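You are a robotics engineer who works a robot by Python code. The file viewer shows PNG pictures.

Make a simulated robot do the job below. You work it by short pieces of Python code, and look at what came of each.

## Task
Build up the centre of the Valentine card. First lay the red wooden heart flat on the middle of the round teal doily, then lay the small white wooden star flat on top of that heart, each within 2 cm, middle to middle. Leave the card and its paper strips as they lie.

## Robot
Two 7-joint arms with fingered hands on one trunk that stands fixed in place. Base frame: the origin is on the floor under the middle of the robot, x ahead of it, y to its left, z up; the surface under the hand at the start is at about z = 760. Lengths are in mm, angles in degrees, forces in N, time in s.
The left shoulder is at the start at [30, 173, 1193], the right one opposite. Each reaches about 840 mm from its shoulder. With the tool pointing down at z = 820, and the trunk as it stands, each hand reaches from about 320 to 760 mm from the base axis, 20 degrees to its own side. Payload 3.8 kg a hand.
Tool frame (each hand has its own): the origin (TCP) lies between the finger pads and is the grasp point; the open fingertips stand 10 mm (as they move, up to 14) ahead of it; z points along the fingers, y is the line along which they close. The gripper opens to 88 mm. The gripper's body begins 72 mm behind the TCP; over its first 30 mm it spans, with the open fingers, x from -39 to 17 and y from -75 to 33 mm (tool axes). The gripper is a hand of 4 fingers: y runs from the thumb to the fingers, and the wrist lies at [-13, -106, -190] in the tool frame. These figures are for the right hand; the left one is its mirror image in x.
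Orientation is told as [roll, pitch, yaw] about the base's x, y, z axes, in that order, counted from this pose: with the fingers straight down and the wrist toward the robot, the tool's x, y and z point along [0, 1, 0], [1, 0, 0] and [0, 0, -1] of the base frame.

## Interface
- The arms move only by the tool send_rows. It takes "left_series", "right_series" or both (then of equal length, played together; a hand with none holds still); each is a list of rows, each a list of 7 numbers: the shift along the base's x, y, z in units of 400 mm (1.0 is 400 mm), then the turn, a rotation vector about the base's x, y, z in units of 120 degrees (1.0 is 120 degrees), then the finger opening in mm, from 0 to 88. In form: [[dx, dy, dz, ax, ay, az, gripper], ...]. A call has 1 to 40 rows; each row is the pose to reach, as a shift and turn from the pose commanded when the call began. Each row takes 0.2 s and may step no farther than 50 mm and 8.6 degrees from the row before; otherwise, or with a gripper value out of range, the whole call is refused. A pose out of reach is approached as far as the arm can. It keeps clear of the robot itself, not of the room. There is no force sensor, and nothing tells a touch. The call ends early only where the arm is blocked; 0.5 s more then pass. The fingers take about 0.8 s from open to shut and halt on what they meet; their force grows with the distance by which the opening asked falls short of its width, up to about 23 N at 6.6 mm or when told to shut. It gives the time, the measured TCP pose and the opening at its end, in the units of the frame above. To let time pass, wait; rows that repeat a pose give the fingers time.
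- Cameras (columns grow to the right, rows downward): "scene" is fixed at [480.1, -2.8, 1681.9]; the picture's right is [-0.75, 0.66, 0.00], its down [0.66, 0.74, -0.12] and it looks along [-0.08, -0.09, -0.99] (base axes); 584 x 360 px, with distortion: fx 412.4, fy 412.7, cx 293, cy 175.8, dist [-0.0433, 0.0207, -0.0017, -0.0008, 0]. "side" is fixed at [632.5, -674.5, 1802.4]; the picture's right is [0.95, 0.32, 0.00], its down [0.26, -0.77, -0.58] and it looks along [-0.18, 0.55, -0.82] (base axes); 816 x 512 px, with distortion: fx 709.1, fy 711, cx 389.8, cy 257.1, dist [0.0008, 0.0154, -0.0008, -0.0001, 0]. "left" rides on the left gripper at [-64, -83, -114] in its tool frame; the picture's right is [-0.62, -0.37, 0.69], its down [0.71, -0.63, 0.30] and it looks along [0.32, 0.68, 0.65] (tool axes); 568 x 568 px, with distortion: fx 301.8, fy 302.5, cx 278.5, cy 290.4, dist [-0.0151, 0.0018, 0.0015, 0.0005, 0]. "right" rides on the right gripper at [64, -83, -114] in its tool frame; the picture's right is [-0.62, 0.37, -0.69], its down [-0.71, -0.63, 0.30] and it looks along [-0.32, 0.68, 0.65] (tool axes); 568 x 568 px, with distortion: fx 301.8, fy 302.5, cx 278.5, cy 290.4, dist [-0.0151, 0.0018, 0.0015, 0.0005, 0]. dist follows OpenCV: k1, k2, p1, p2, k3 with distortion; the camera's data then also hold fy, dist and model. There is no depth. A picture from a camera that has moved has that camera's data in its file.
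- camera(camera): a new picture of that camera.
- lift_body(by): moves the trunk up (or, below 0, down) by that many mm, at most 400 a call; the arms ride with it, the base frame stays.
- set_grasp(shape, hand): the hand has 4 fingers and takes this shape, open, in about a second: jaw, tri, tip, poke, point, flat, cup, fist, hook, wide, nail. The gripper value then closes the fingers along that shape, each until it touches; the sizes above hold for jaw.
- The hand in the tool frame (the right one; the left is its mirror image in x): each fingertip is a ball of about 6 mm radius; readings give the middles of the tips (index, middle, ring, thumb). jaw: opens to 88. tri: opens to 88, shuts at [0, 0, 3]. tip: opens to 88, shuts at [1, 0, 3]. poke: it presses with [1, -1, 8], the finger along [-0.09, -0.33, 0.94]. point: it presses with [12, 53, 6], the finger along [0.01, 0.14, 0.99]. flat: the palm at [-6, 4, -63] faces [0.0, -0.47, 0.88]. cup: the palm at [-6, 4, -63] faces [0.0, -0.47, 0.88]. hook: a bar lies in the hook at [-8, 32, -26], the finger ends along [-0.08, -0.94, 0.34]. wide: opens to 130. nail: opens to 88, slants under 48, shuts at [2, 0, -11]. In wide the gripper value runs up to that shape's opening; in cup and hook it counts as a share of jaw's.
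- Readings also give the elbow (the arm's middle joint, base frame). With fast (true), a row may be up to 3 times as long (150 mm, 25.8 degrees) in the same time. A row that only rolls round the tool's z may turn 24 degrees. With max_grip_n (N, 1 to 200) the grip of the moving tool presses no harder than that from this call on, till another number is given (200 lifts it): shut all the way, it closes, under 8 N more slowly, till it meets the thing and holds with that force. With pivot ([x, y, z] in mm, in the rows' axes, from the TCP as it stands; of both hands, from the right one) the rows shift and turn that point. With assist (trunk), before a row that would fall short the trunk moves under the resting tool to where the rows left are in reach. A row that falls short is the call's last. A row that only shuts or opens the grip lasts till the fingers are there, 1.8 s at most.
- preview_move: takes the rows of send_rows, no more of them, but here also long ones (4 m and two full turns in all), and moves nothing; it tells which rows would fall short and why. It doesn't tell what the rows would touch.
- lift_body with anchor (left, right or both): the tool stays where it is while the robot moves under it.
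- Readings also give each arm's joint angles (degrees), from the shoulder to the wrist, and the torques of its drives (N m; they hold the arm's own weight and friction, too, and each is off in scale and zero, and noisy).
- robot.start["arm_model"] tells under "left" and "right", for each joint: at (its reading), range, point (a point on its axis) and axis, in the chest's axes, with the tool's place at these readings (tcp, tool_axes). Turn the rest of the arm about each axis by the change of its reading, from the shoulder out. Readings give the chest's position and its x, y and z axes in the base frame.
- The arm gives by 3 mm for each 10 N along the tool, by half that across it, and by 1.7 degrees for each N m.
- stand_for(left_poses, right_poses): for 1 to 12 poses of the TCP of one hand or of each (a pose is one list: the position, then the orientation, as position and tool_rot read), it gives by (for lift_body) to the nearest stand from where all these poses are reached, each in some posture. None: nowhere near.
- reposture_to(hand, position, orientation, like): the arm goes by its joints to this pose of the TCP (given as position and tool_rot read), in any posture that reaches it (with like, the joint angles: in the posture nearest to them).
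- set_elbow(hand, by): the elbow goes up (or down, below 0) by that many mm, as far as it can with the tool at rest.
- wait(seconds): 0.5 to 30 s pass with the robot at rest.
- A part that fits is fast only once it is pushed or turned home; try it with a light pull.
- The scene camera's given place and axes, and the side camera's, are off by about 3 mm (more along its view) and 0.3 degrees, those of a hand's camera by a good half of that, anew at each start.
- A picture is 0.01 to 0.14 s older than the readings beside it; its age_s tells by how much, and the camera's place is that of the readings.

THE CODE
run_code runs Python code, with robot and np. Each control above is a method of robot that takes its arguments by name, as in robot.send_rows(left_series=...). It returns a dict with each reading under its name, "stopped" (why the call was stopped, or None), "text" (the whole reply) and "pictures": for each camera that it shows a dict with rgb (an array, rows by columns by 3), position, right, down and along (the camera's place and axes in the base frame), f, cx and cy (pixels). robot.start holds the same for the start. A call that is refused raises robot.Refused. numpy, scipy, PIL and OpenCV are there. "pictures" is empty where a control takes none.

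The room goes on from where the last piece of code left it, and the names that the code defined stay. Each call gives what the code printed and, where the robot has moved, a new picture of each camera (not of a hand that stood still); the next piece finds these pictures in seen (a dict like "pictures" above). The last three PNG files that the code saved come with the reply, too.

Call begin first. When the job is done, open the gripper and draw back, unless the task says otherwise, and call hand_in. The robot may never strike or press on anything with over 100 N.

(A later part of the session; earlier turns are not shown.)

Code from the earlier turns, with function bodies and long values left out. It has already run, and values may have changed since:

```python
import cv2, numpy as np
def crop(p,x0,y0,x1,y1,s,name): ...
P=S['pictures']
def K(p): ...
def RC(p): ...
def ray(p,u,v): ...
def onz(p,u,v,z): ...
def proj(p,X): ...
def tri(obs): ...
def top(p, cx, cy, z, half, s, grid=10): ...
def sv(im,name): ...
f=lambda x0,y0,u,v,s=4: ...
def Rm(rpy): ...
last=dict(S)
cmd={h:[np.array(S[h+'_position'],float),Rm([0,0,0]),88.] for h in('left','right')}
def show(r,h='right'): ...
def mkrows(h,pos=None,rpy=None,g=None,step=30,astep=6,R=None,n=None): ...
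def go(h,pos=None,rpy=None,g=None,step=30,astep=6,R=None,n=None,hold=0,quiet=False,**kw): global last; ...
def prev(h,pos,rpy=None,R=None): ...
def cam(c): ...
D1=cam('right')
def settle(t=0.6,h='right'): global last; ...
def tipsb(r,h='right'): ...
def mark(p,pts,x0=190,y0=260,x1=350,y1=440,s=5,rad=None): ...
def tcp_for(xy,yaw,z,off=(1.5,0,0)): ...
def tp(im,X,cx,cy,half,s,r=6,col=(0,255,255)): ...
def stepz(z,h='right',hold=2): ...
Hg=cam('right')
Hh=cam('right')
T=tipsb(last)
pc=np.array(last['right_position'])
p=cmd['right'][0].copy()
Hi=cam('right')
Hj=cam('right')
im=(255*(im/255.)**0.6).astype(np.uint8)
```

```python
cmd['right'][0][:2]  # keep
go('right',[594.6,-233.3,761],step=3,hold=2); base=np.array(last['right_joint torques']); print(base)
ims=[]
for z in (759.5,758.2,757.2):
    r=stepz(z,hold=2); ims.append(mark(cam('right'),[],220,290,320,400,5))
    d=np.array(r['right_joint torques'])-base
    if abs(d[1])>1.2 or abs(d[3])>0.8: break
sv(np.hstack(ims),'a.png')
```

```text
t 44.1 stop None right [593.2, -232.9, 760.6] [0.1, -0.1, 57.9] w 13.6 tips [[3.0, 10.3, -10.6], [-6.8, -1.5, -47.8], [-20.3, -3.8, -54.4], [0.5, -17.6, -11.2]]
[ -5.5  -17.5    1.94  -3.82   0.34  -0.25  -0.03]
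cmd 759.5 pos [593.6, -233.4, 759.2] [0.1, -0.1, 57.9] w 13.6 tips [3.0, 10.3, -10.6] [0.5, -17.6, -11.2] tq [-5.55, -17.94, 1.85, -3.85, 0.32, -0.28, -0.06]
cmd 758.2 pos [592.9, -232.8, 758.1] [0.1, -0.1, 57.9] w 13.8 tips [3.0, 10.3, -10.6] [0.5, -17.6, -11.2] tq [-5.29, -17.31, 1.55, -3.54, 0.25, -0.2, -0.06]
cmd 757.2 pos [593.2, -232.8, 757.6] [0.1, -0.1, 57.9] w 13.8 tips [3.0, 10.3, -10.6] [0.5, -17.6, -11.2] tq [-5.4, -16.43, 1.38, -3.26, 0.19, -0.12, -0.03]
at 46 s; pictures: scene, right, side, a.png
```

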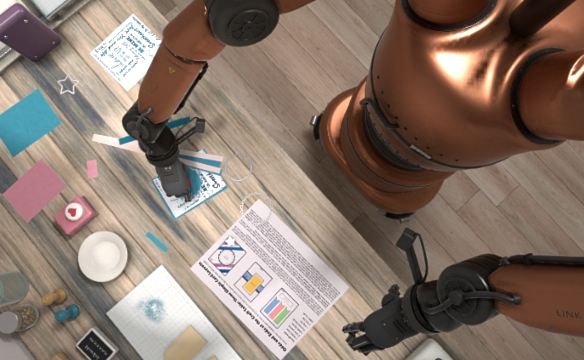

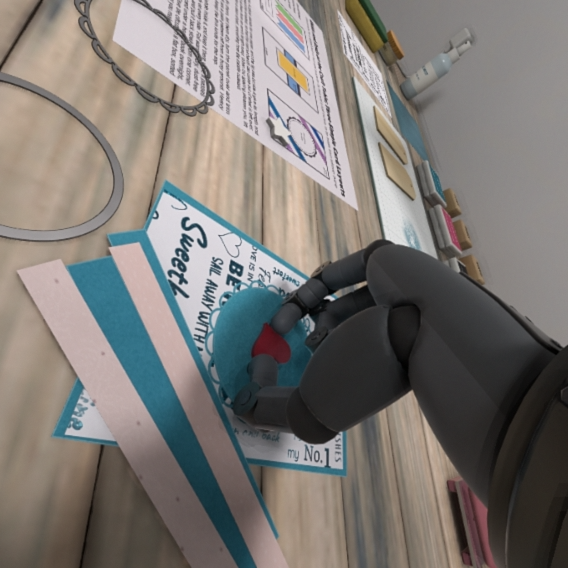

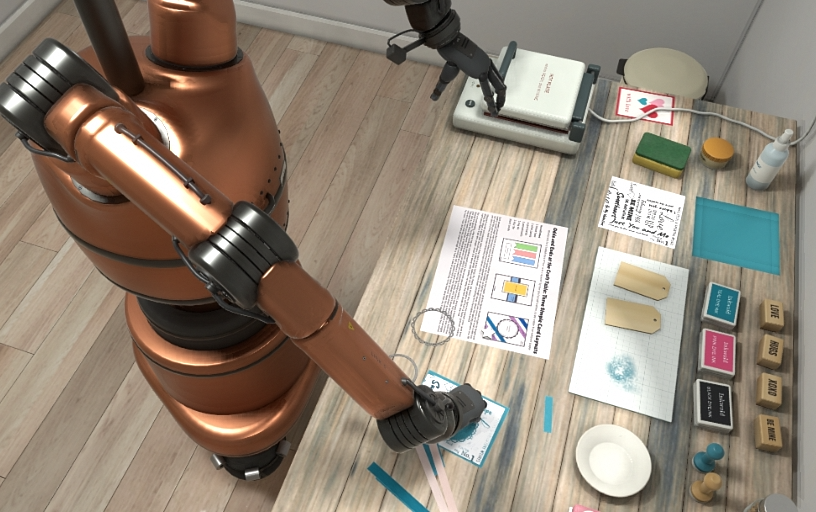

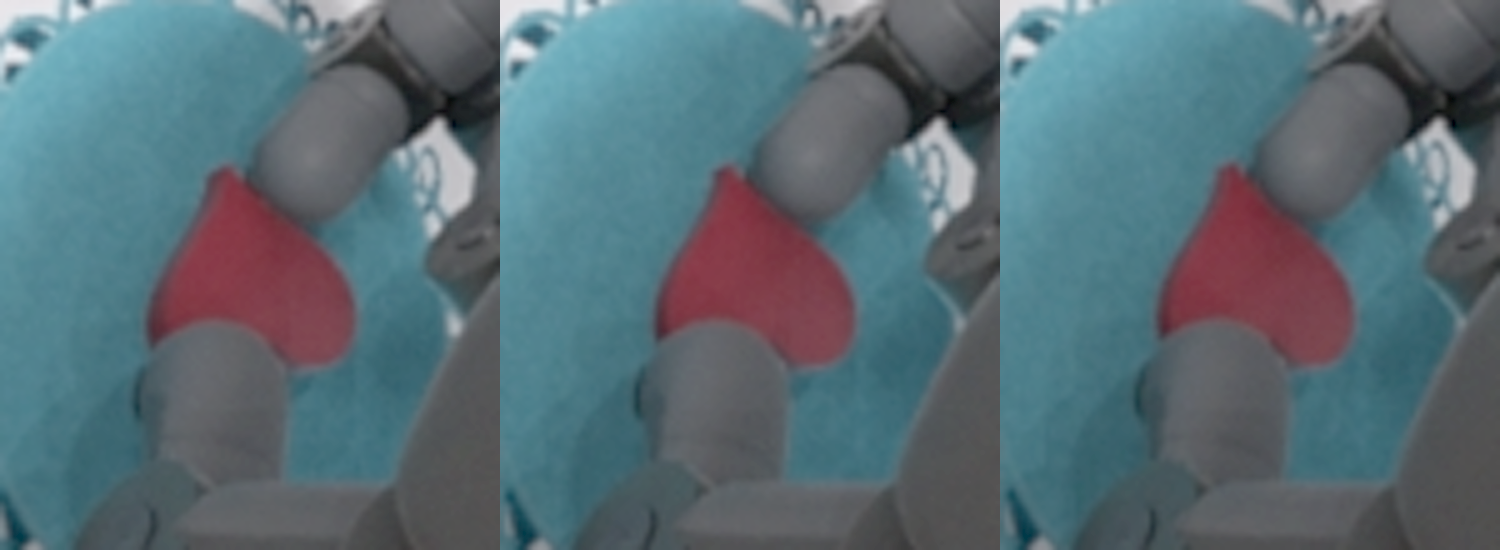

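```python
ims=[]
for g in (19,24,30):
    go('right',g=g,hold=1); ims.append(mark(cam('right'),[],220,290,320,400,5))
p=cmd['right'][0].copy()
go('right',[p[0],p[1],770],step=4)
go('right',[p[0],p[1],810],step=15,hold=2); settle()
Hk=cam('right')
sv(np.hstack(ims),'a.png')
im=top(Hk,594,-236,761.5,45,9,10); sv(im,'b.png')
im=top(Hk,594,-236,765,20,18,5); sv(im,'c.png')
```

```text
t 47.6 stop None right [593.9, -233.7, 757.2] [0.1, -0.1, 57.9] w 21.2 tips [[2.2, 16.6, -11.6], [-6.4, -3.5, -42.1], [-21.0, -4.7, -50.0], [1.2, -15.1, -12.2]]
t 48.4 stop None right [594.0, -233.6, 757.2] [0.1, -0.1, 57.9] w 25.5 tips [[1.2, 18.7, -11.0], [-6.8, -3.0, -40.2], [-20.4, -6.0, -47.2], [1.8, -19.4, -11.7]]
t 49.2 stop None right [594.0, -233.6, 757.3] [0.1, -0.1, 57.9] w 32.1 tips [[1.3, 23.6, -11.4], [-6.8, -3.0, -40.2], [-20.4, -6.0, -47.2], [0.9, -21.2, -11.7]]
t 50.4 stop None right [594.0, -231.9, 771.2] [0.1, -0.1, 57.9] w 31.2 tips [[0.8, 22.1, -10.5], [-6.8, -3.0, -40.2], [-20.4, -6.0, -47.2], [1.5, -21.8, -11.7]]
t 51.5 stop None right [592.7, -233.1, 809.2] [0.1, -0.1, 57.9] w 31.2 tips [[0.8, 22.1, -10.5], [-6.8, -3.0, -40.2], [-20.4, -6.0, -47.2], [1.5, -21.8, -11.7]]
t 52.1 stop None right [592.6, -233.1, 809.1] [0.1, -0.1, 57.9] w 31.2 tips [[0.8, 22.1, -10.5], [-6.8, -3.0, -40.2], [-20.4, -6.0, -47.2], [1.5, -21.8, -11.7]]
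at 52 s; pictures: scene, right, side, a.png, b.png, c.png
```

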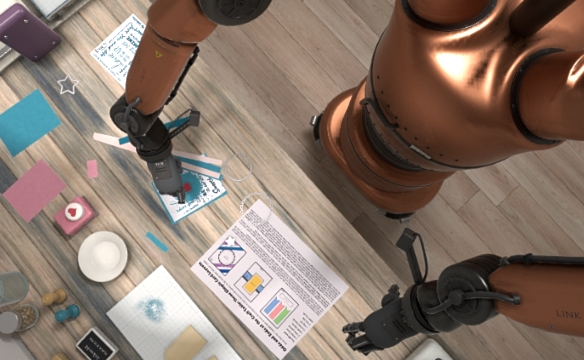

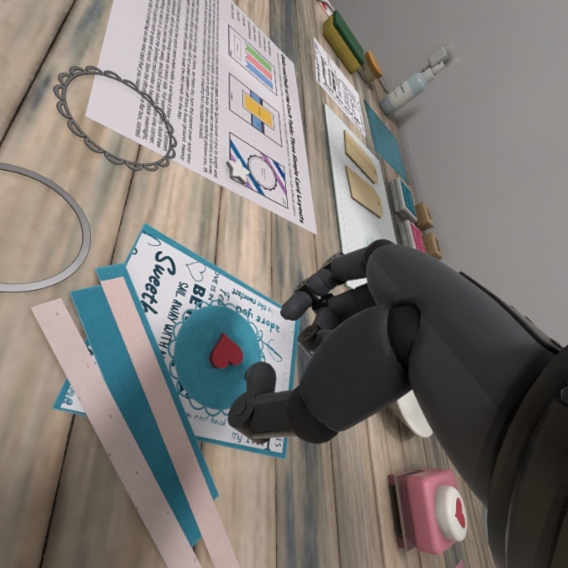

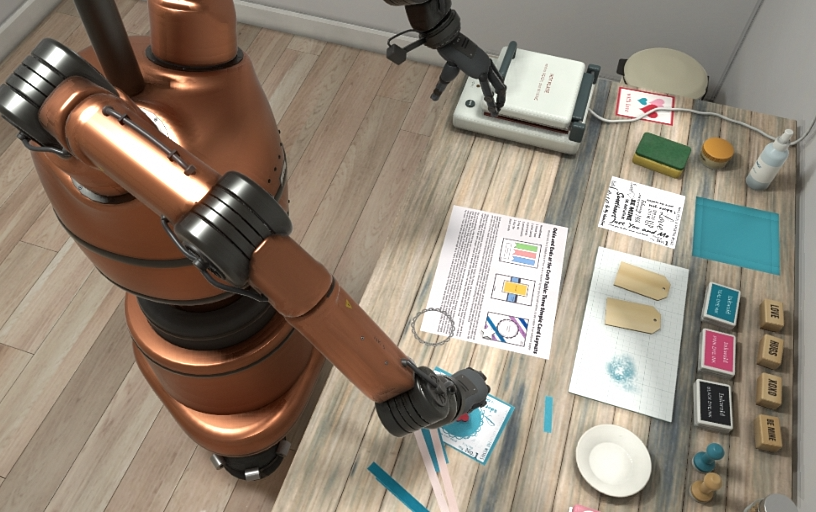

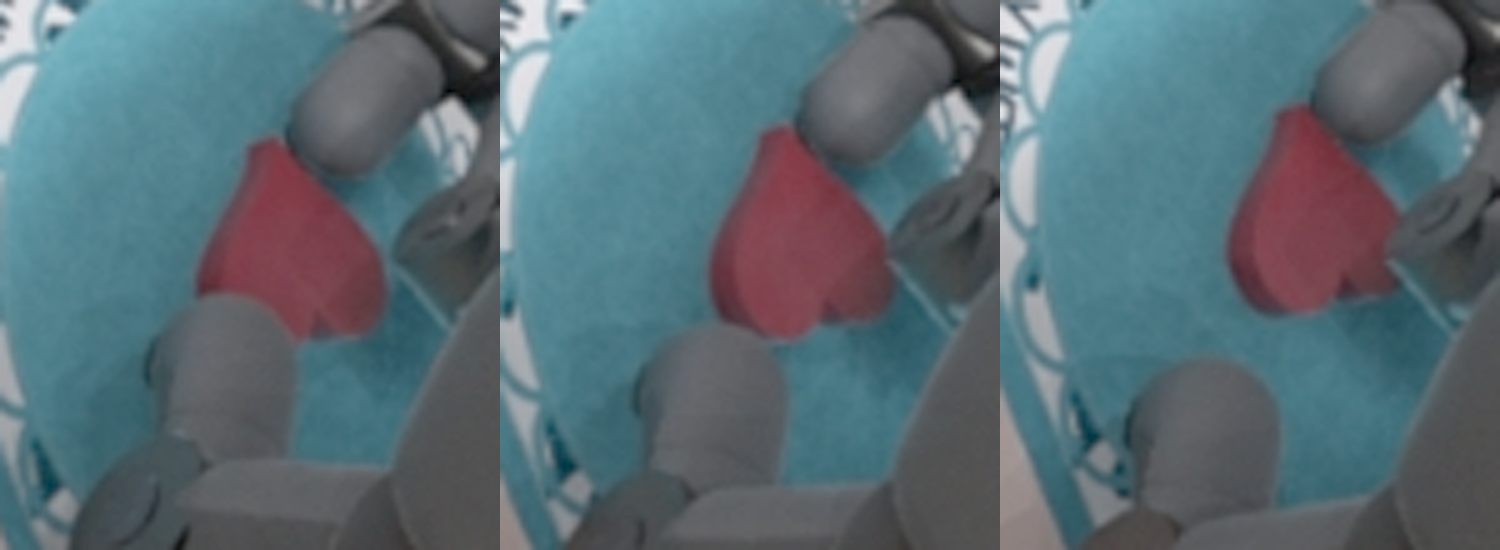

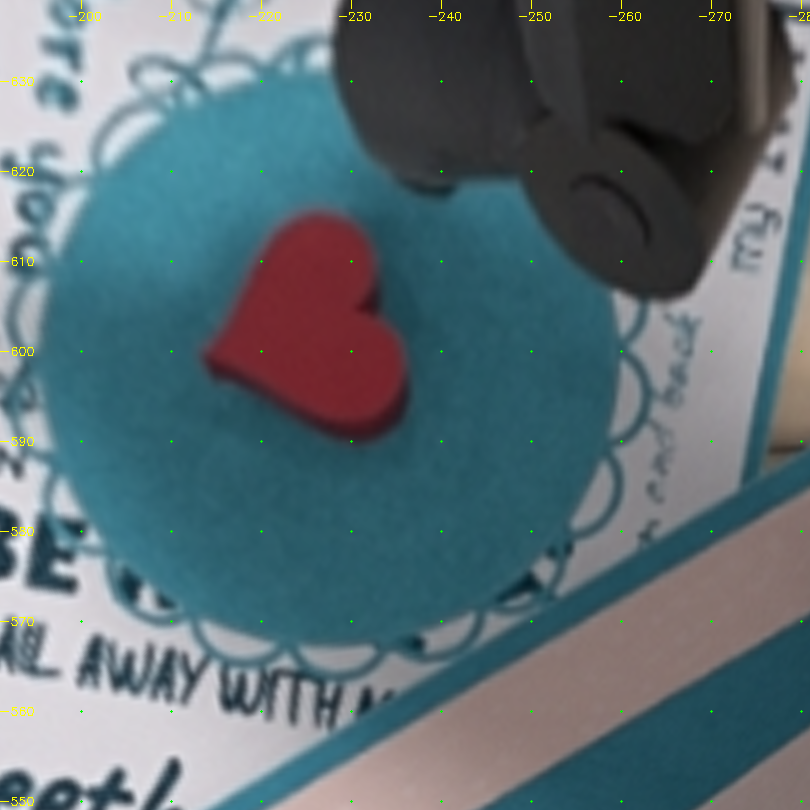

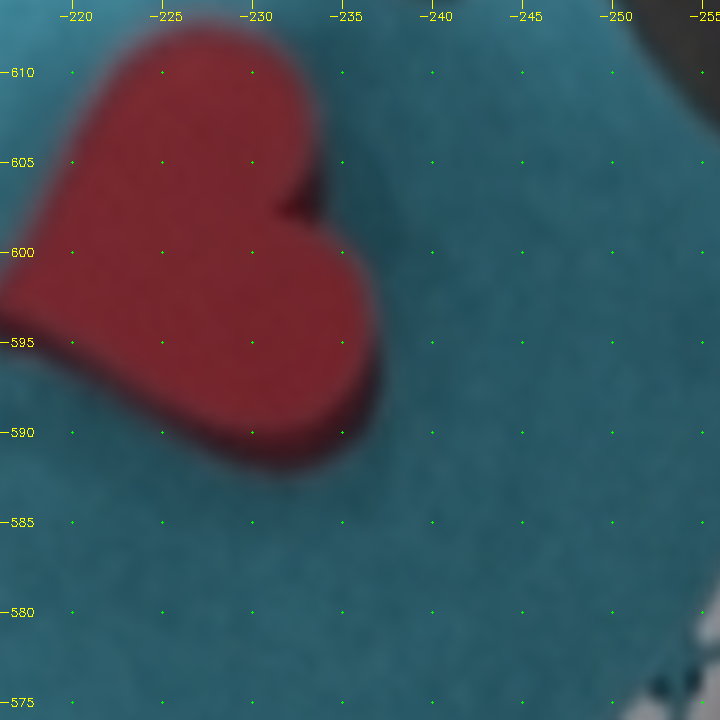

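```python
go('right',[594,-236,850],[0,0,20],step=20,hold=2); settle(); D2=cam('right')
go('right',[604,-71,850],[0,0,20],step=25,hold=2); settle(); S2=cam('right')
sd=cam('side'); sc=cam('scene')
A=top(P['side'],590,-290,761,150,3,50); B=top(sd,590,-290,761,150,3,50)
sv(np.hstack([A,B]),'a.png')
A=top(D1,585,-250,761,110,4,20); B=top(D2,585,-250,761,110,4,20)
sv(np.hstack([A,B]),'b.png')
A=top(P['side'],590,-290,761,150,3,0); B=top(sd,590,-290,761,150,3,0)
sv((A//2+B//2),'c.png')
```

```text
t 54.0 stop None right [594.3, -235.9, 850.4] [0.1, 0.2, 20.2] w 31.2 tips [[0.8, 22.1, -10.5], [-6.8, -3.0, -40.2], [-20.4, -6.0, -47.2], [1.5, -21.8, -11.7]]
t 54.6 stop None right [594.3, -235.8, 850.2] [0.3, 0.0, 20.4] w 31.2 tips [[0.8, 22.1, -10.5], [-6.8, -3.0, -40.2], [-20.4, -6.0, -47.2], [1.5, -21.8, -11.7]]
t 56.9 stop None right [602.6, -70.4, 850.4] [0.2, 0.0, 19.8] w 31.2 tips [[0.8, 22.1, -10.5], [-6.8, -3.0, -40.2], [-20.4, -6.0, -47.2], [1.5, -21.8, -11.7]]
t 57.5 stop None right [602.5, -70.7, 850.3] [0.2, 0.0, 19.8] w 31.2 tips [[0.8, 22.1, -10.5], [-6.8, -3.0, -40.2], [-20.4, -6.0, -47.2], [1.5, -21.8, -11.7]]
at 57 s; pictures: scene, right, side, a.png, b.png, c.png
```

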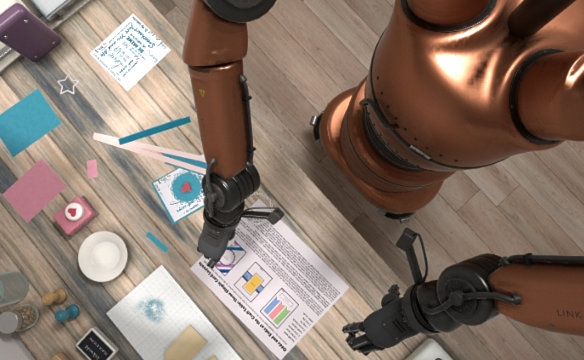

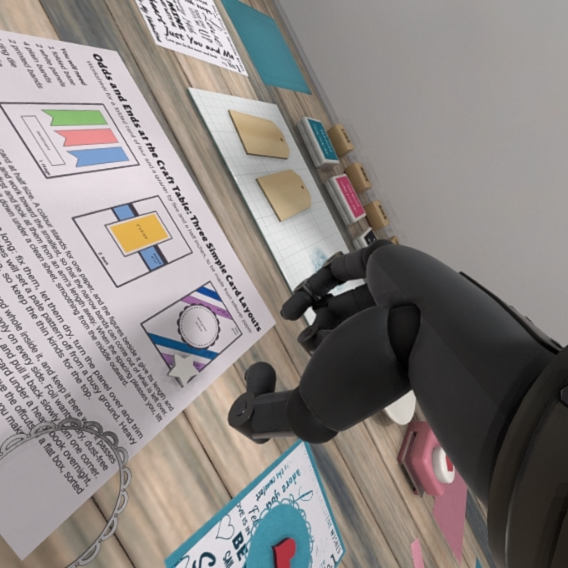

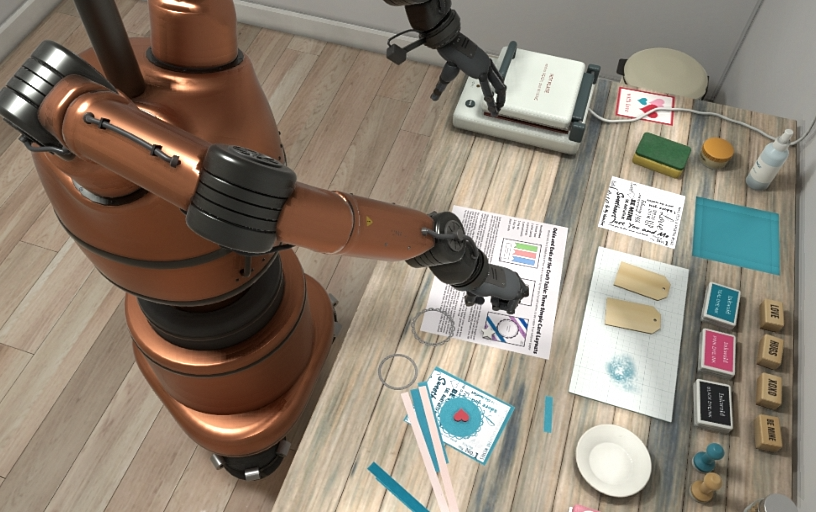

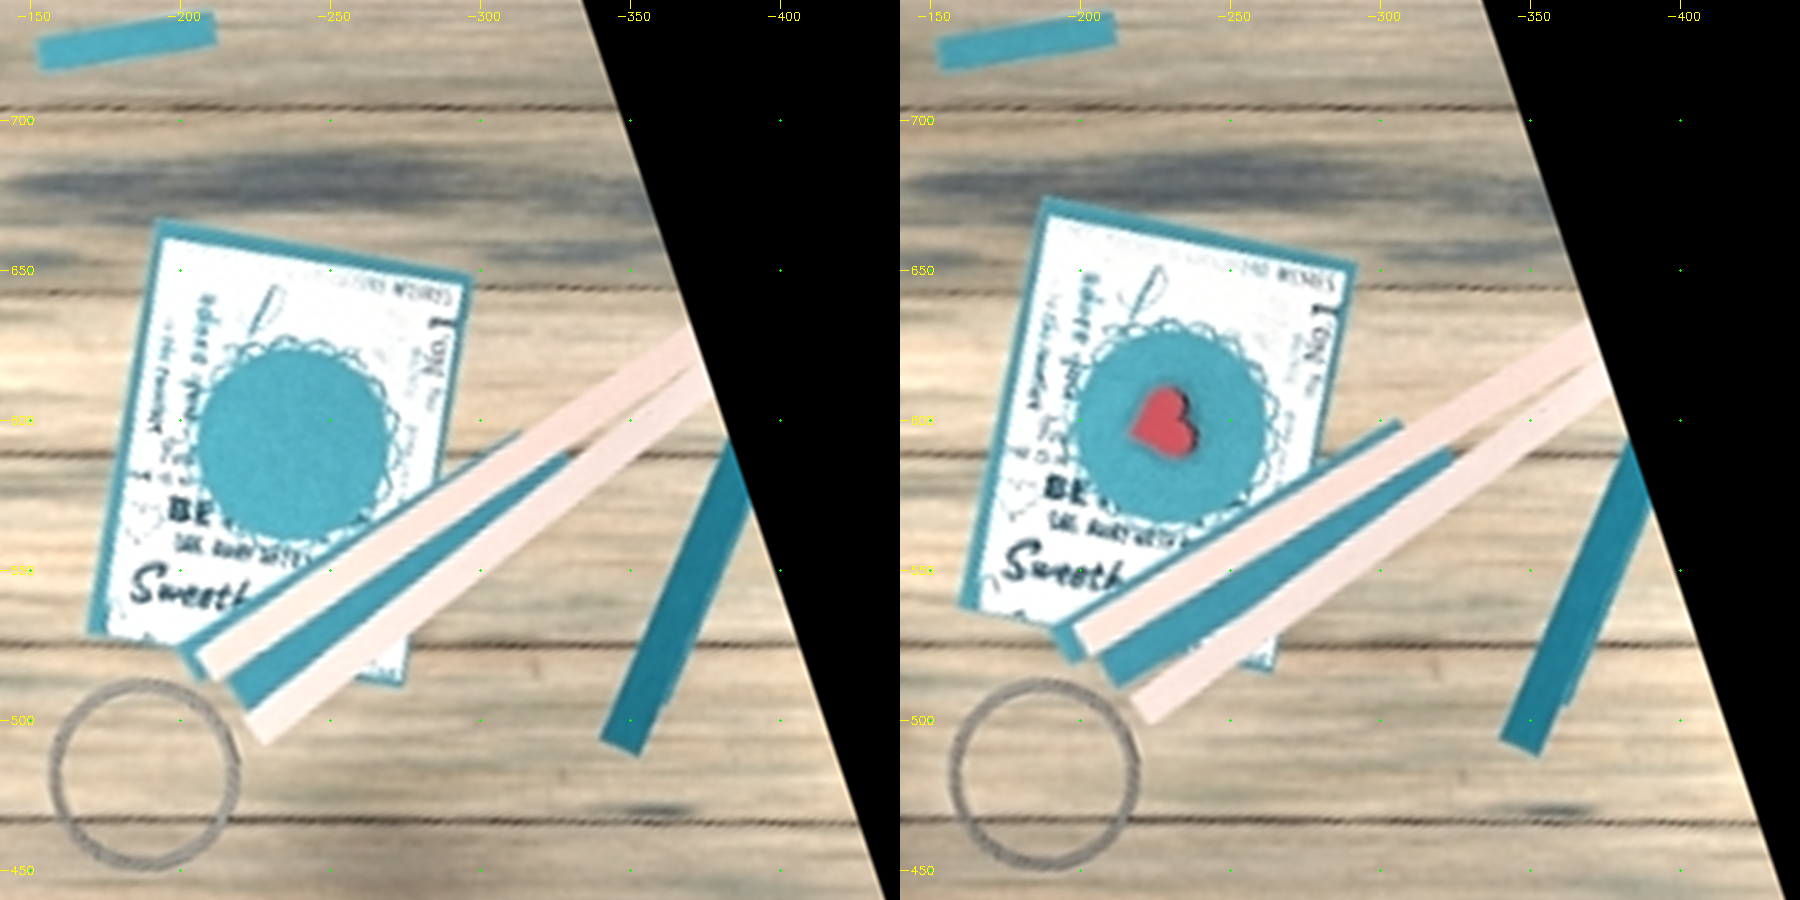

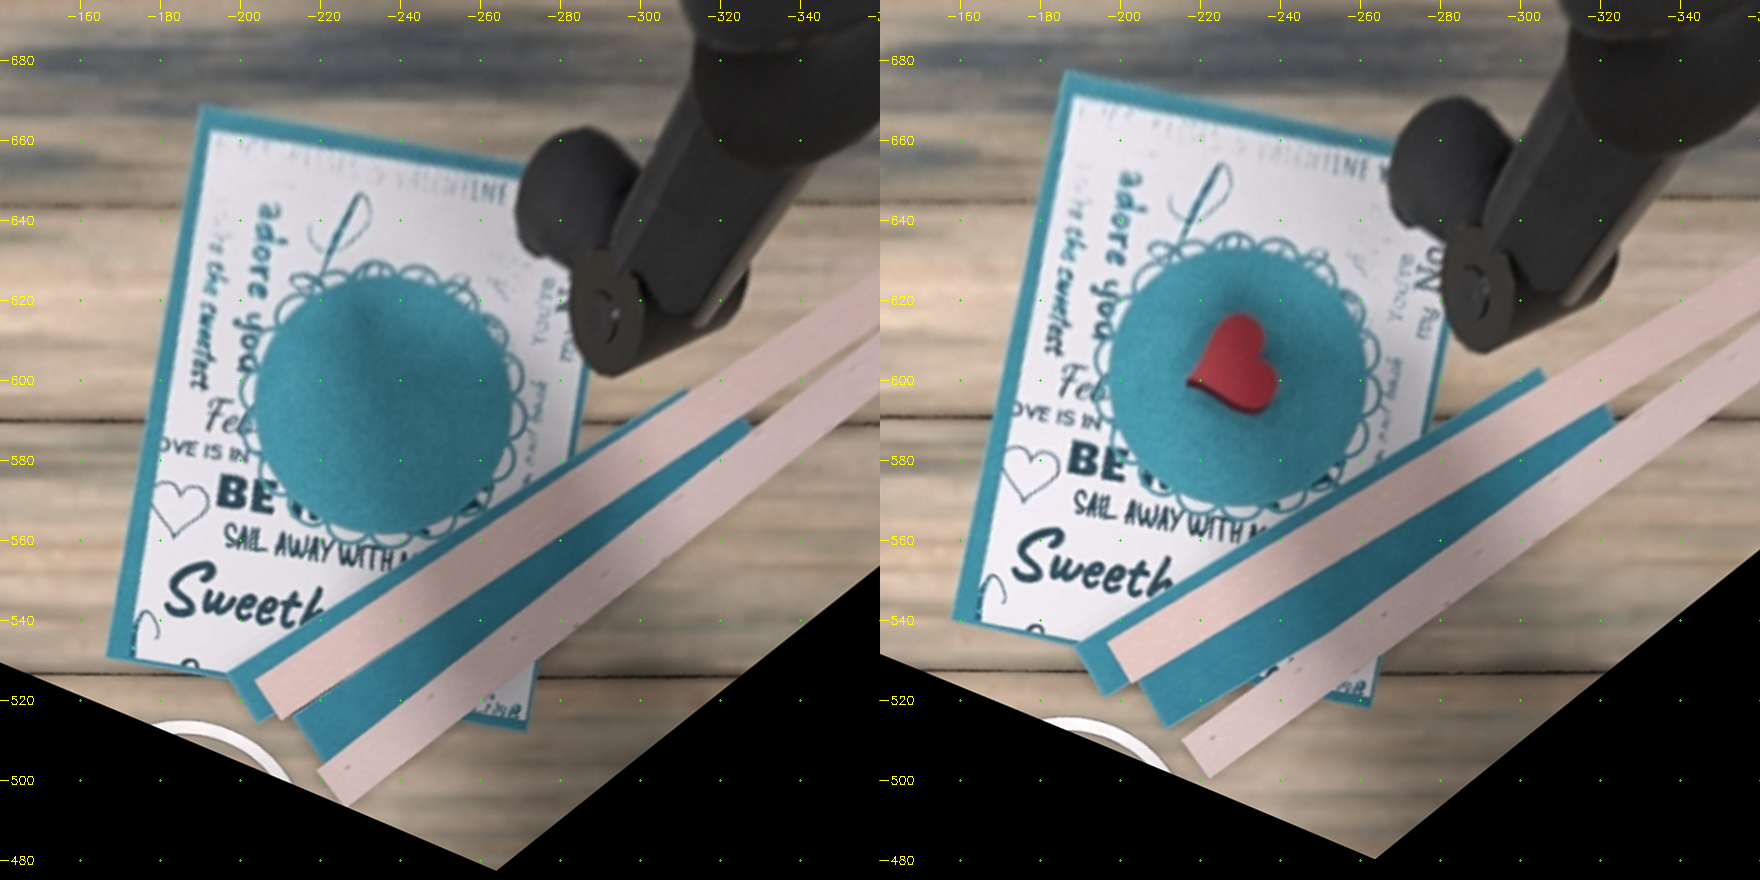

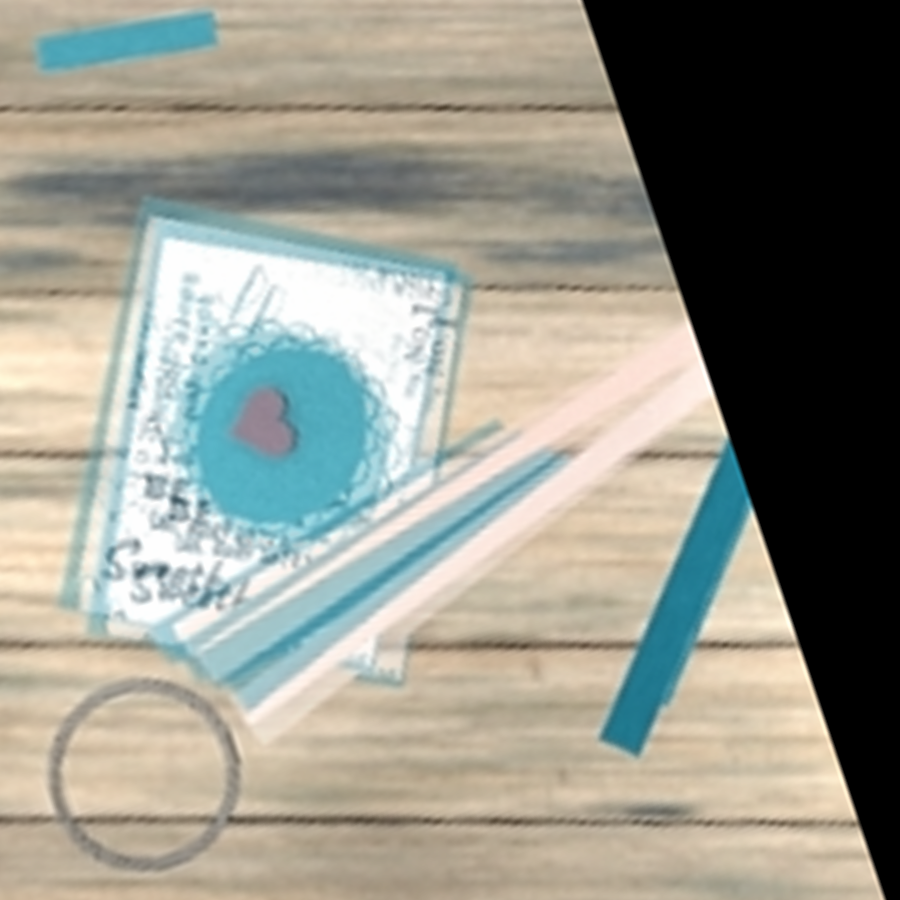

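```python
def cardshift(pa,pb):
    s=3; half=110; cx,cy=595,-230
    A=cv2.cvtColor(top(pa,cx,cy,761,half,s,0),cv2.COLOR_RGB2GRAY).astype(np.float32)
    B=cv2.cvtColor(top(pb,cx,cy,761,half,s,0),cv2.COLOR_RGB2GRAY).astype(np.float32)
    px=lambda x,y:((cy+half-y)*s,(cx+half-x)*s)
    m=np.zeros(A.shape,np.uint8)
    cv2.fillPoly(m,[np.array([px(668,-191),px(649.5,-298),px(600,-289),px(535,-196),px(529,-168)],np.int32)],255)
    cv2.circle(m,tuple(int(v) for v in px(593,-237)),24*s,0,-1)
    A=cv2.GaussianBlur(A,(0,0),2);B=cv2.GaussianBlur(B,(0,0),2)
    ii,jj=np.nonzero(m); ii=ii[::7];jj=jj[::7]; c=np.array(px(593.7,-235.7))
    from scipy.ndimage import map_coordinates
    from scipy.optimize import least_squares
    def res(q):
        t=np.radians(q[2]); u=jj-c[0]; v=ii-c[1]
        uu=np.cos(t)*u+np.sin(t)*v+c[0]-q[1]*s; vv=-np.sin(t)*u+np.cos(t)*v+c[1]-q[0]*s
        return map_coordinates(B,[vv,uu],order=1)-A[ii,jj]
    best=min((least_squares(res,q0,loss='soft_l1',f_scale=10,diff_step=None,x_scale=1,jac='3-point') for q0 in ([0.1,0.1,0.1],[3,3,-1],[6,7,-2],[-2,-2,1])),key=lambda r:r.cost)
    return np.round(best.x,2),round(best.cost/len(ii),1)
print('card dx,dy,dyaw',cardshift(P['side'],sd))
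go('right',tcp_for((599.5,-227.8),58,810),[0,0,58],g=34,step=25,hold=1)
go('right',tcp_for((599.5,-227.8),58,770),step=12,hold=2)
stepz(762); base=np.array(last['right_joint torques'])
Hm=cam('right'); T=tipsb(last)
im=top(Hm,599,-228,765,40,10,10); im=(255*(im/255.)**0.6).astype(np.uint8)
a=tp(im,T[0],599,-228,40,10);b=tp(im,T[3],599,-228,40,10); sv(im,'a.png')
```

```text
card dx,dy,dyaw (array([ 6.04,  7.21, -1.94]), np.float64(20.1))
t 59.3 stop None right [598.8, -228.6, 809.3] [0.1, 0.0, 58.2] w 34.1 tips [[1.7, 23.3, -11.2], [-6.8, -3.0, -40.2], [-20.4, -6.0, -47.2], [1.4, -22.4, -12.0]]
t 60.8 stop None right [598.6, -230.3, 769.9] [0.1, 0.0, 58.2] w 34.1 tips [[1.7, 23.3, -11.2], [-6.8, -3.0, -40.2], [-20.4, -6.0, -47.2], [1.4, -22.4, -12.0]]
cmd 762 pos [599.1, -227.7, 763.1] [0.1, 0.0, 58.2] w 34.1 tips [1.7, 23.3, -11.2] [1.4, -22.4, -12.0] tq [-5.83, -18.25, 1.24, -3.99, 0.33, -0.21, -0.05]
at 62 s; pictures: scene, right, side, a.png
```

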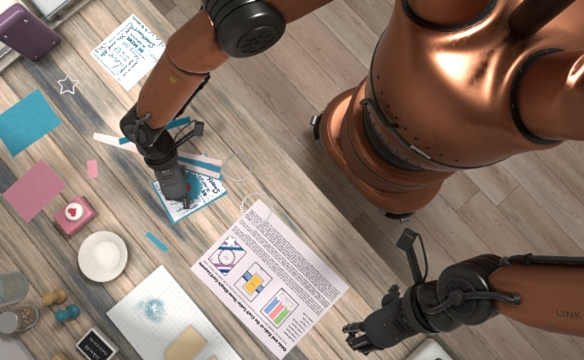

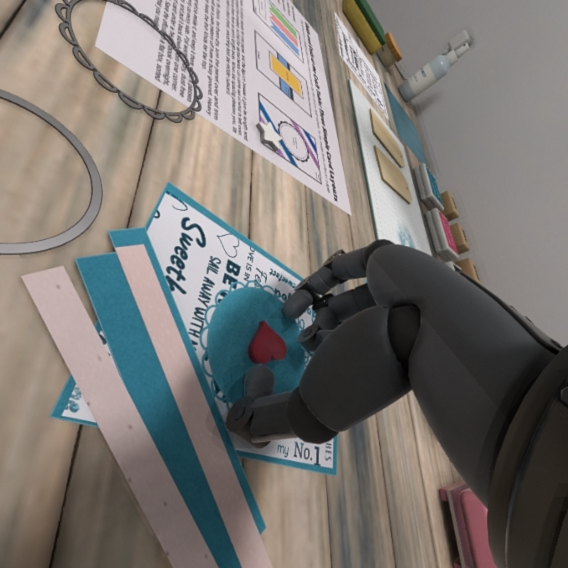

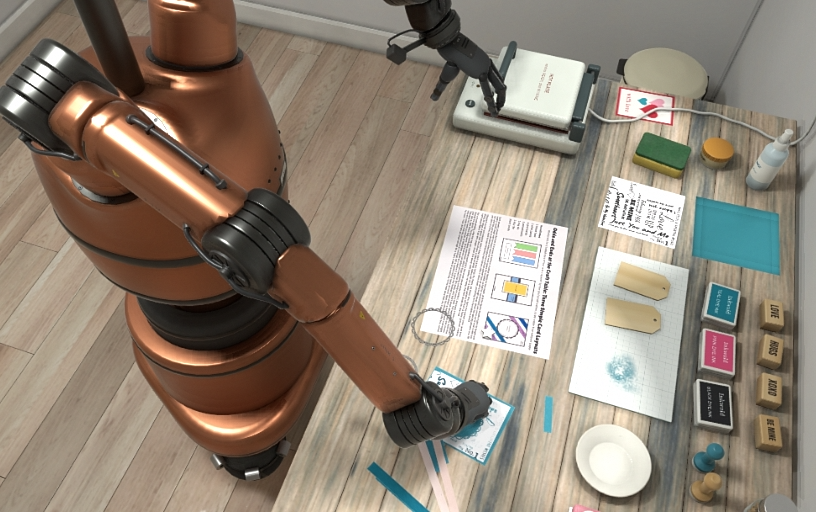

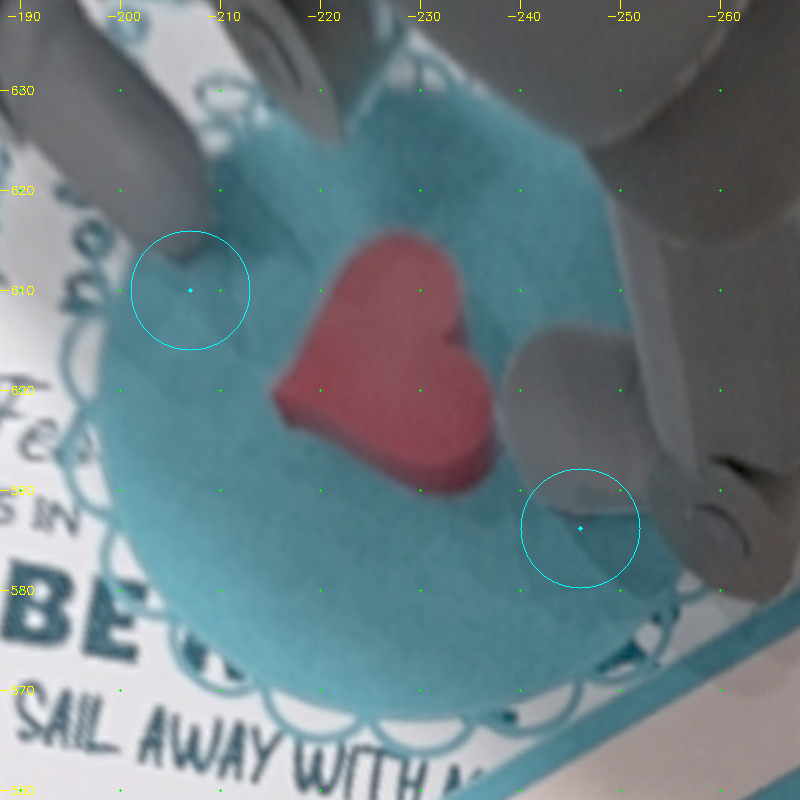

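```python
stepz(760); base=np.array(last['right_joint torques'])
for z in (759,758.3,757.6,756.9,756.2):
    r=stepz(z,hold=2)
    d=np.array(r['right_joint torques'])-base
    if d[1]>1.1 and d[3]>0.35: break
Hn=cam('right')
p=cmd['right'][0].copy()
go('right',p+[-3,-3.6,0],[0,0,59],n=4,hold=2); print(last['right_joint torques'])
Ho=cam('right')
sv(np.hstack([Hn['rgb'],Ho['rgb']]),'a.png')
sd2=cam('side')
A=top(P['side'],590,-250,761,110,4,0); B=top(sd2,590,-250,761,110,4,0)
sv((A//2+B//2),'b.png')
```

```text
cmd 760 pos [599.6, -228.4, 759.7] [0.1, 0.0, 58.2] w 34.1 tips [1.7, 23.3, -11.2] [1.4, -22.4, -12.0] tq [-5.7, -18.08, 0.99, -4.11, 0.38, -0.25, -0.04]
cmd 759 pos [599.0, -228.8, 758.8] [0.1, 0.0, 58.2] w 34.1 tips [1.7, 23.3, -11.2] [1.4, -22.4, -12.0] tq [-5.55, -17.18, 1.26, -4.1, 0.37, -0.29, -0.07]
cmd 758.3 pos [598.9, -229.3, 758.8] [0.1, 0.0, 58.2] w 34.1 tips [1.7, 23.3, -11.2] [1.4, -22.4, -12.0] tq [-5.79, -17.2, 0.87, -4.28, 0.34, -0.32, -0.02]
cmd 757.6 pos [598.6, -229.4, 757.2] [0.1, 0.0, 58.2] w 34.1 tips [1.7, 23.3, -11.2] [1.4, -22.4, -12.0] tq [-5.48, -17.34, 0.95, -4.25, 0.34, -0.3, -0.02]
cmd 756.9 pos [598.8, -229.5, 756.7] [0.1, 0.0, 58.2] w 34.1 tips [1.7, 23.3, -11.2] [1.4, -22.4, -12.0] tq [-5.69, -17.67, 1.06, -3.86, 0.35, -0.26, -0.03]
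cmd 756.2 pos [600.6, -228.9, 757.1] [0.1, -0.1, 58.2] w 34.5 tips [1.7, 23.3, -11.2] [1.4, -22.4, -12.0] tq [-5.06, -17.18, 0.77, -3.78, 0.2, -0.12, -0.06]
t 67.4 stop None right [598.5, -232.1, 757.9] [0.1, -0.2, 59.1] w 33.8 tips [[0.9, 23.5, -9.5], [-6.8, -3.0, -40.2], [-20.4, -6.0, -47.2], [1.4, -22.4, -12.0]]
[-5.2, -16.36, 0.55, -3.85, 0.1, -0.18, -0.06]
at 67 s; pictures: scene, right, side, a.png, b.png
```

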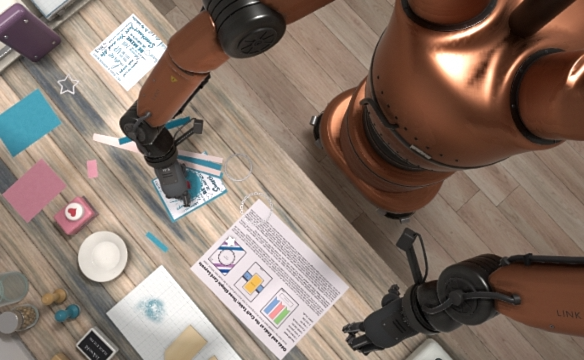

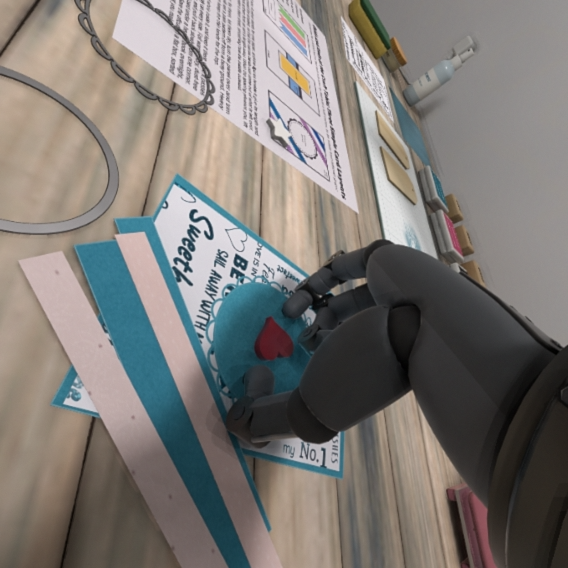

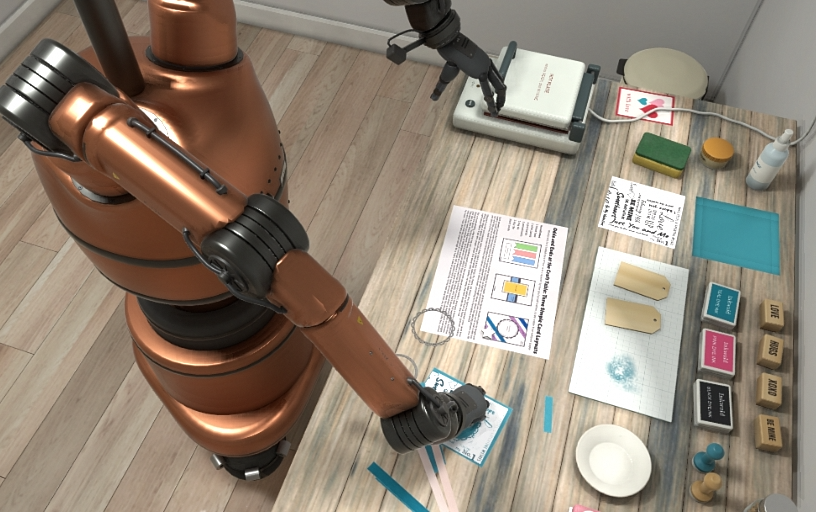

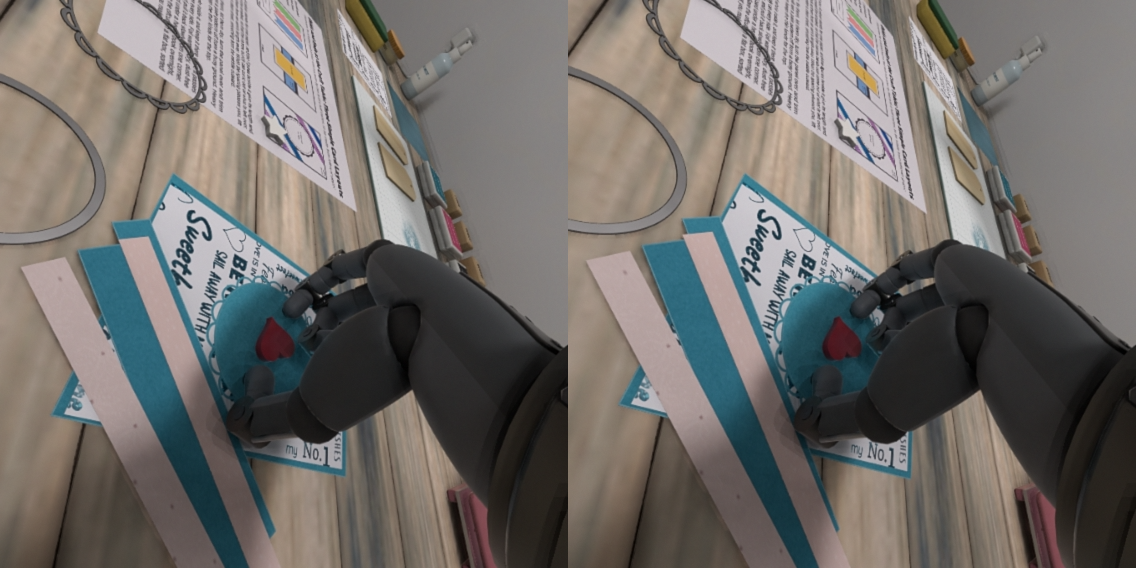

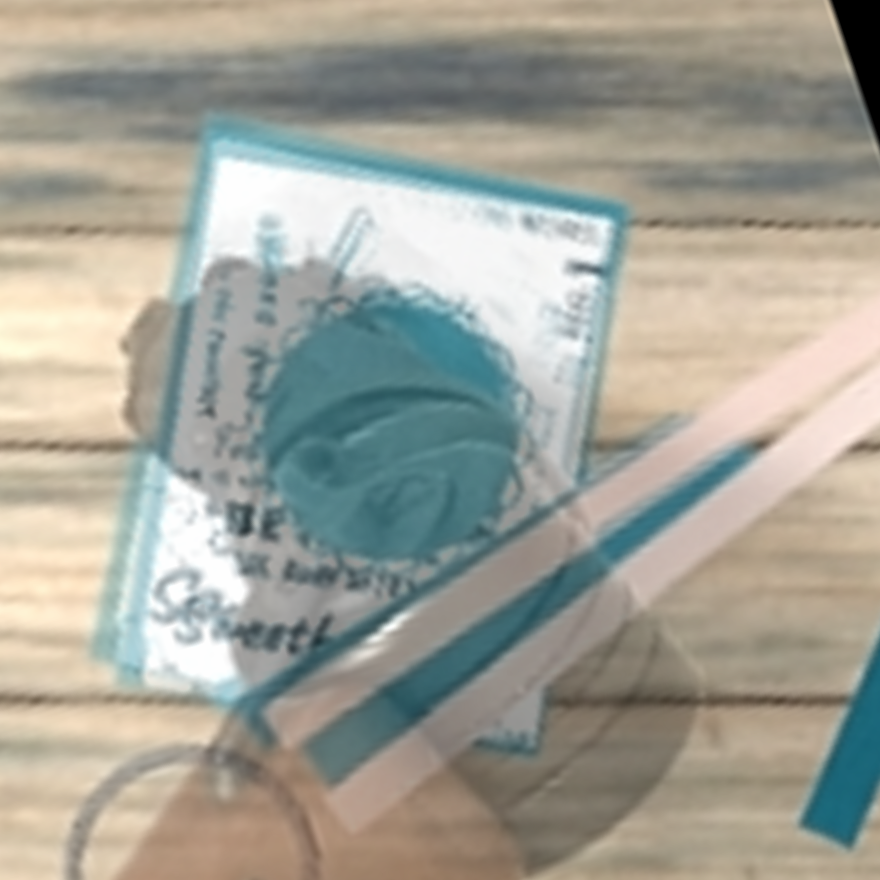

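```python
def corners(pb):
    # fit only the far band of the card, which the hand leaves in sight
    s=3; half=110; cx,cy=595,-230
    A=cv2.cvtColor(top(P['side'],cx,cy,761,half,s,0),cv2.COLOR_RGB2GRAY).astype(np.float32)
    B=cv2.cvtColor(top(pb,cx,cy,761,half,s,0),cv2.COLOR_RGB2GRAY).astype(np.float32)
    px=lambda x,y:((cy+half-y)*s,(cx+half-x)*s)
    m=np.zeros(A.shape,np.uint8)
    cv2.fillPoly(m,[np.array([px(668,-191),px(649.5,-298),px(605,-290),px(612,-270),px(640,-235),px(645,-187)],np.int32)],255)
    A=cv2.GaussianBlur(A,(0,0),2);B=cv2.GaussianBlur(B,(0,0),2)
    ii,jj=np.nonzero(m); ii=ii[::3];jj=jj[::3]; c=np.array(px(593.7,-235.7))
    from scipy.ndimage import map_coordinates
    from scipy.optimize import least_squares
    def res(q):
        t=np.radians(q[2]); u=jj-c[0]; v=ii-c[1]
        uu=np.cos(t)*u+np.sin(t)*v+c[0]-q[1]*s; vv=-np.sin(t)*u+np.cos(t)*v+c[1]-q[0]*s
        return map_coordinates(B,[vv,uu],order=1)-A[ii,jj]
    best=min((least_squares(res,q0,loss='soft_l1',f_scale=10) for q0 in ([0.1,0.1,0.1],[3,3,-1],[6,7,-2],[-2,-2,1])),key=lambda r:r.cost)
    return np.round(best.x,2),round(best.cost/len(ii),1)
print(corners(sd),corners(sd2))
p=cmd['right'][0].copy()
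go('right',p+[-2.4,-3.2,-0.5],[0,0,61],n=4,hold=2); print(last['right_joint torques'])
sd3=cam('side'); print(corners(sd3))
A=top(P['side'],590,-250,761,110,4,0); B=top(sd3,590,-250,761,110,4,0)
sv((A//2+B//2),'b.png')
```

```text
(array([ 5.96,  7.11, -1.8 ]), np.float64(14.7)) (array([ 3.13,  3.95, -2.5 ]), np.float64(80.9))
t 68.7 stop None right [593.8, -235.8, 756.7] [0.2, 0.2, 61.1] w 34.8 tips [[1.3, 24.0, -10.6], [-6.8, -3.0, -40.2], [-20.4, -6.0, -47.2], [1.4, -22.4, -12.0]]
[-5.26, -16.46, 0.7, -3.94, 0.21, -0.29, -0.05]
(array([-0.42,  1.25, -2.09]), np.float64(87.1))
at 69 s; pictures: scene, right, side, b.png
```

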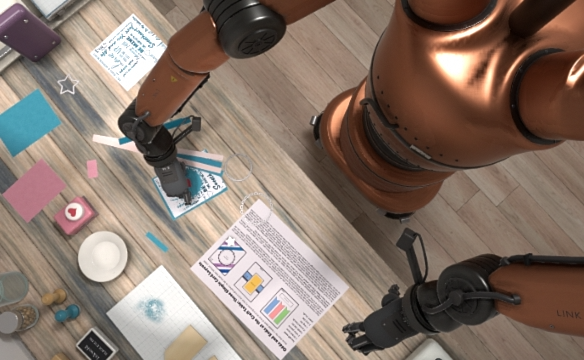

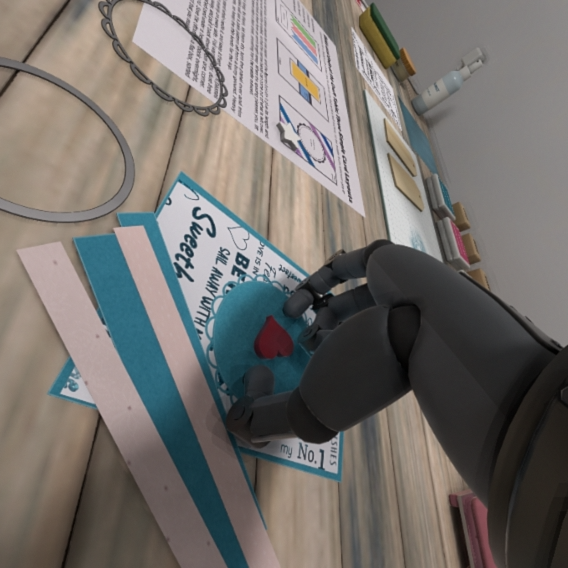

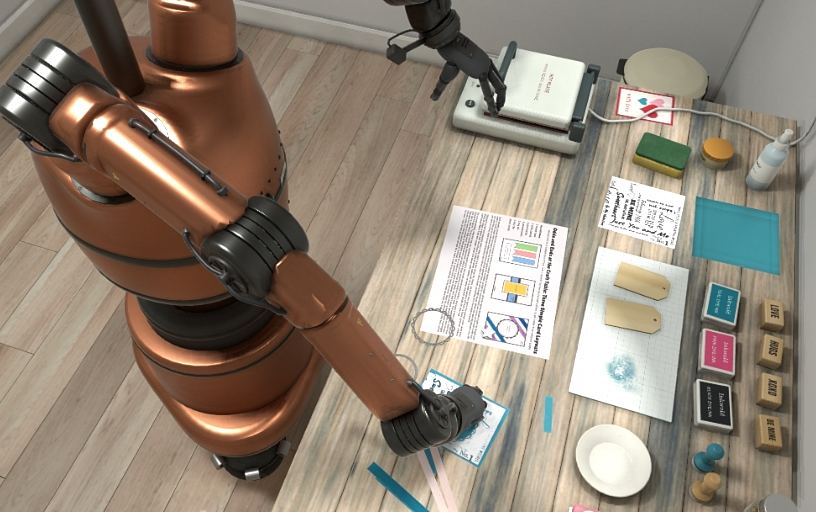

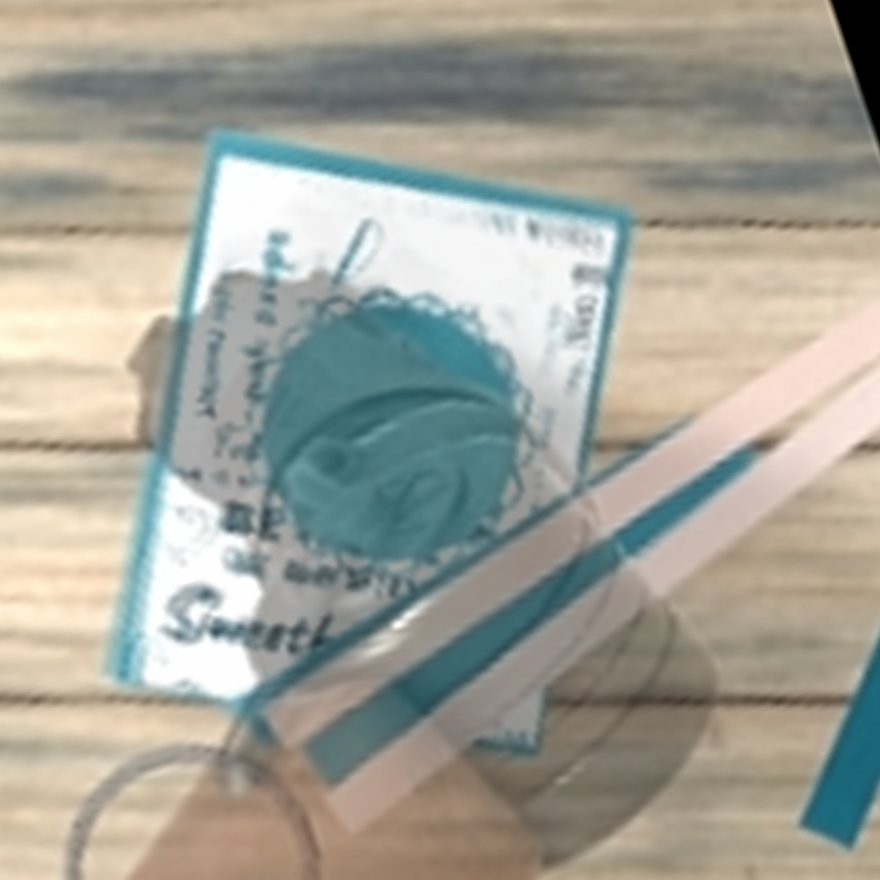

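```python
p=cmd['right'][0].copy()
go('right',[p[0],p[1],762],step=2)
go('right',[p[0],p[1],805],step=15,hold=2); settle(); Hp=cam('right')
go('right',[604,-72,810],[0,0,50],step=25,hold=2); settle(); Sa=cam('right')
sd4=cam('side'); print(cardshift(P['side'],sd4))
go('right',[604,-72,795],[0,0,0],step=25,hold=2); settle(); Sb=cam('right')
g=lambda im:(255*(im/255.)**0.7).astype(np.uint8)
sv(np.hstack([g(top(Hp,594,-236,765.5,20,16,5)),g(top(Hp,594,-236,762,40,8,10))]),'a.png')
sv(np.hstack([g(top(p_,604,-72,764,20,16,5)) for p_ in (Sa,Sb)]),'b.png')
A=top(P['side'],590,-290,761,150,3,50); B=top(sd4,590,-290,761,150,3,50)
sv(np.hstack([A,B]),'c.png')
```

```text
t 69.8 stop None right [593.5, -235.9, 762.4] [0.2, 0.2, 61.1] w 33.8 tips [[1.3, 24.0, -10.6], [-6.8, -3.0, -40.2], [-20.4, -6.0, -47.2], [1.4, -22.4, -12.0]]
t 70.9 stop None right [595.6, -235.1, 806.1] [0.2, 0.2, 61.1] w 33.8 tips [[1.3, 24.0, -10.6], [-6.8, -3.0, -40.2], [-20.4, -6.0, -47.2], [1.4, -22.4, -12.0]]
t 71.5 stop None right [595.5, -235.2, 805.9] [0.2, 0.2, 61.1] w 33.8 tips [[1.3, 24.0, -10.6], [-6.8, -3.0, -40.2], [-20.4, -6.0, -47.2], [1.4, -22.4, -12.0]]
t 73.7 stop None right [604.4, -71.5, 809.0] [0.3, 0.0, 49.8] w 34.0 tips [[1.3, 24.0, -10.6], [-6.8, -3.0, -40.2], [-20.4, -6.0, -47.2], [1.4, -22.4, -12.0]]
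t 74.3 stop None right [604.6, -71.8, 809.1] [0.3, 0.0, 49.8] w 34.0 tips [[1.3, 24.0, -10.6], [-6.8, -3.0, -40.2], [-20.4, -6.0, -47.2], [1.4, -22.4, -12.0]]
(array([-1.2 ,  1.14, -1.63]), np.float64(37.7))
t 76.8 stop None right [603.4, -70.5, 793.3] [0.0, 0.0, 0.3] w 34.0 tips [[1.3, 24.0, -10.6], [-6.8, -3.0, -40.2], [-20.4, -6.0, -47.2], [1.4, -22.4, -12.0]]
t 77.4 stop None right [603.4, -70.5, 793.2] [0.0, 0.0, 0.3] w 34.0 tips [[1.3, 24.0, -10.6], [-6.8, -3.0, -40.2], [-20.4, -6.0, -47.2], [1.4, -22.4, -12.0]]
at 77 s; pictures: scene, right, side, a.png, b.png, c.png
```

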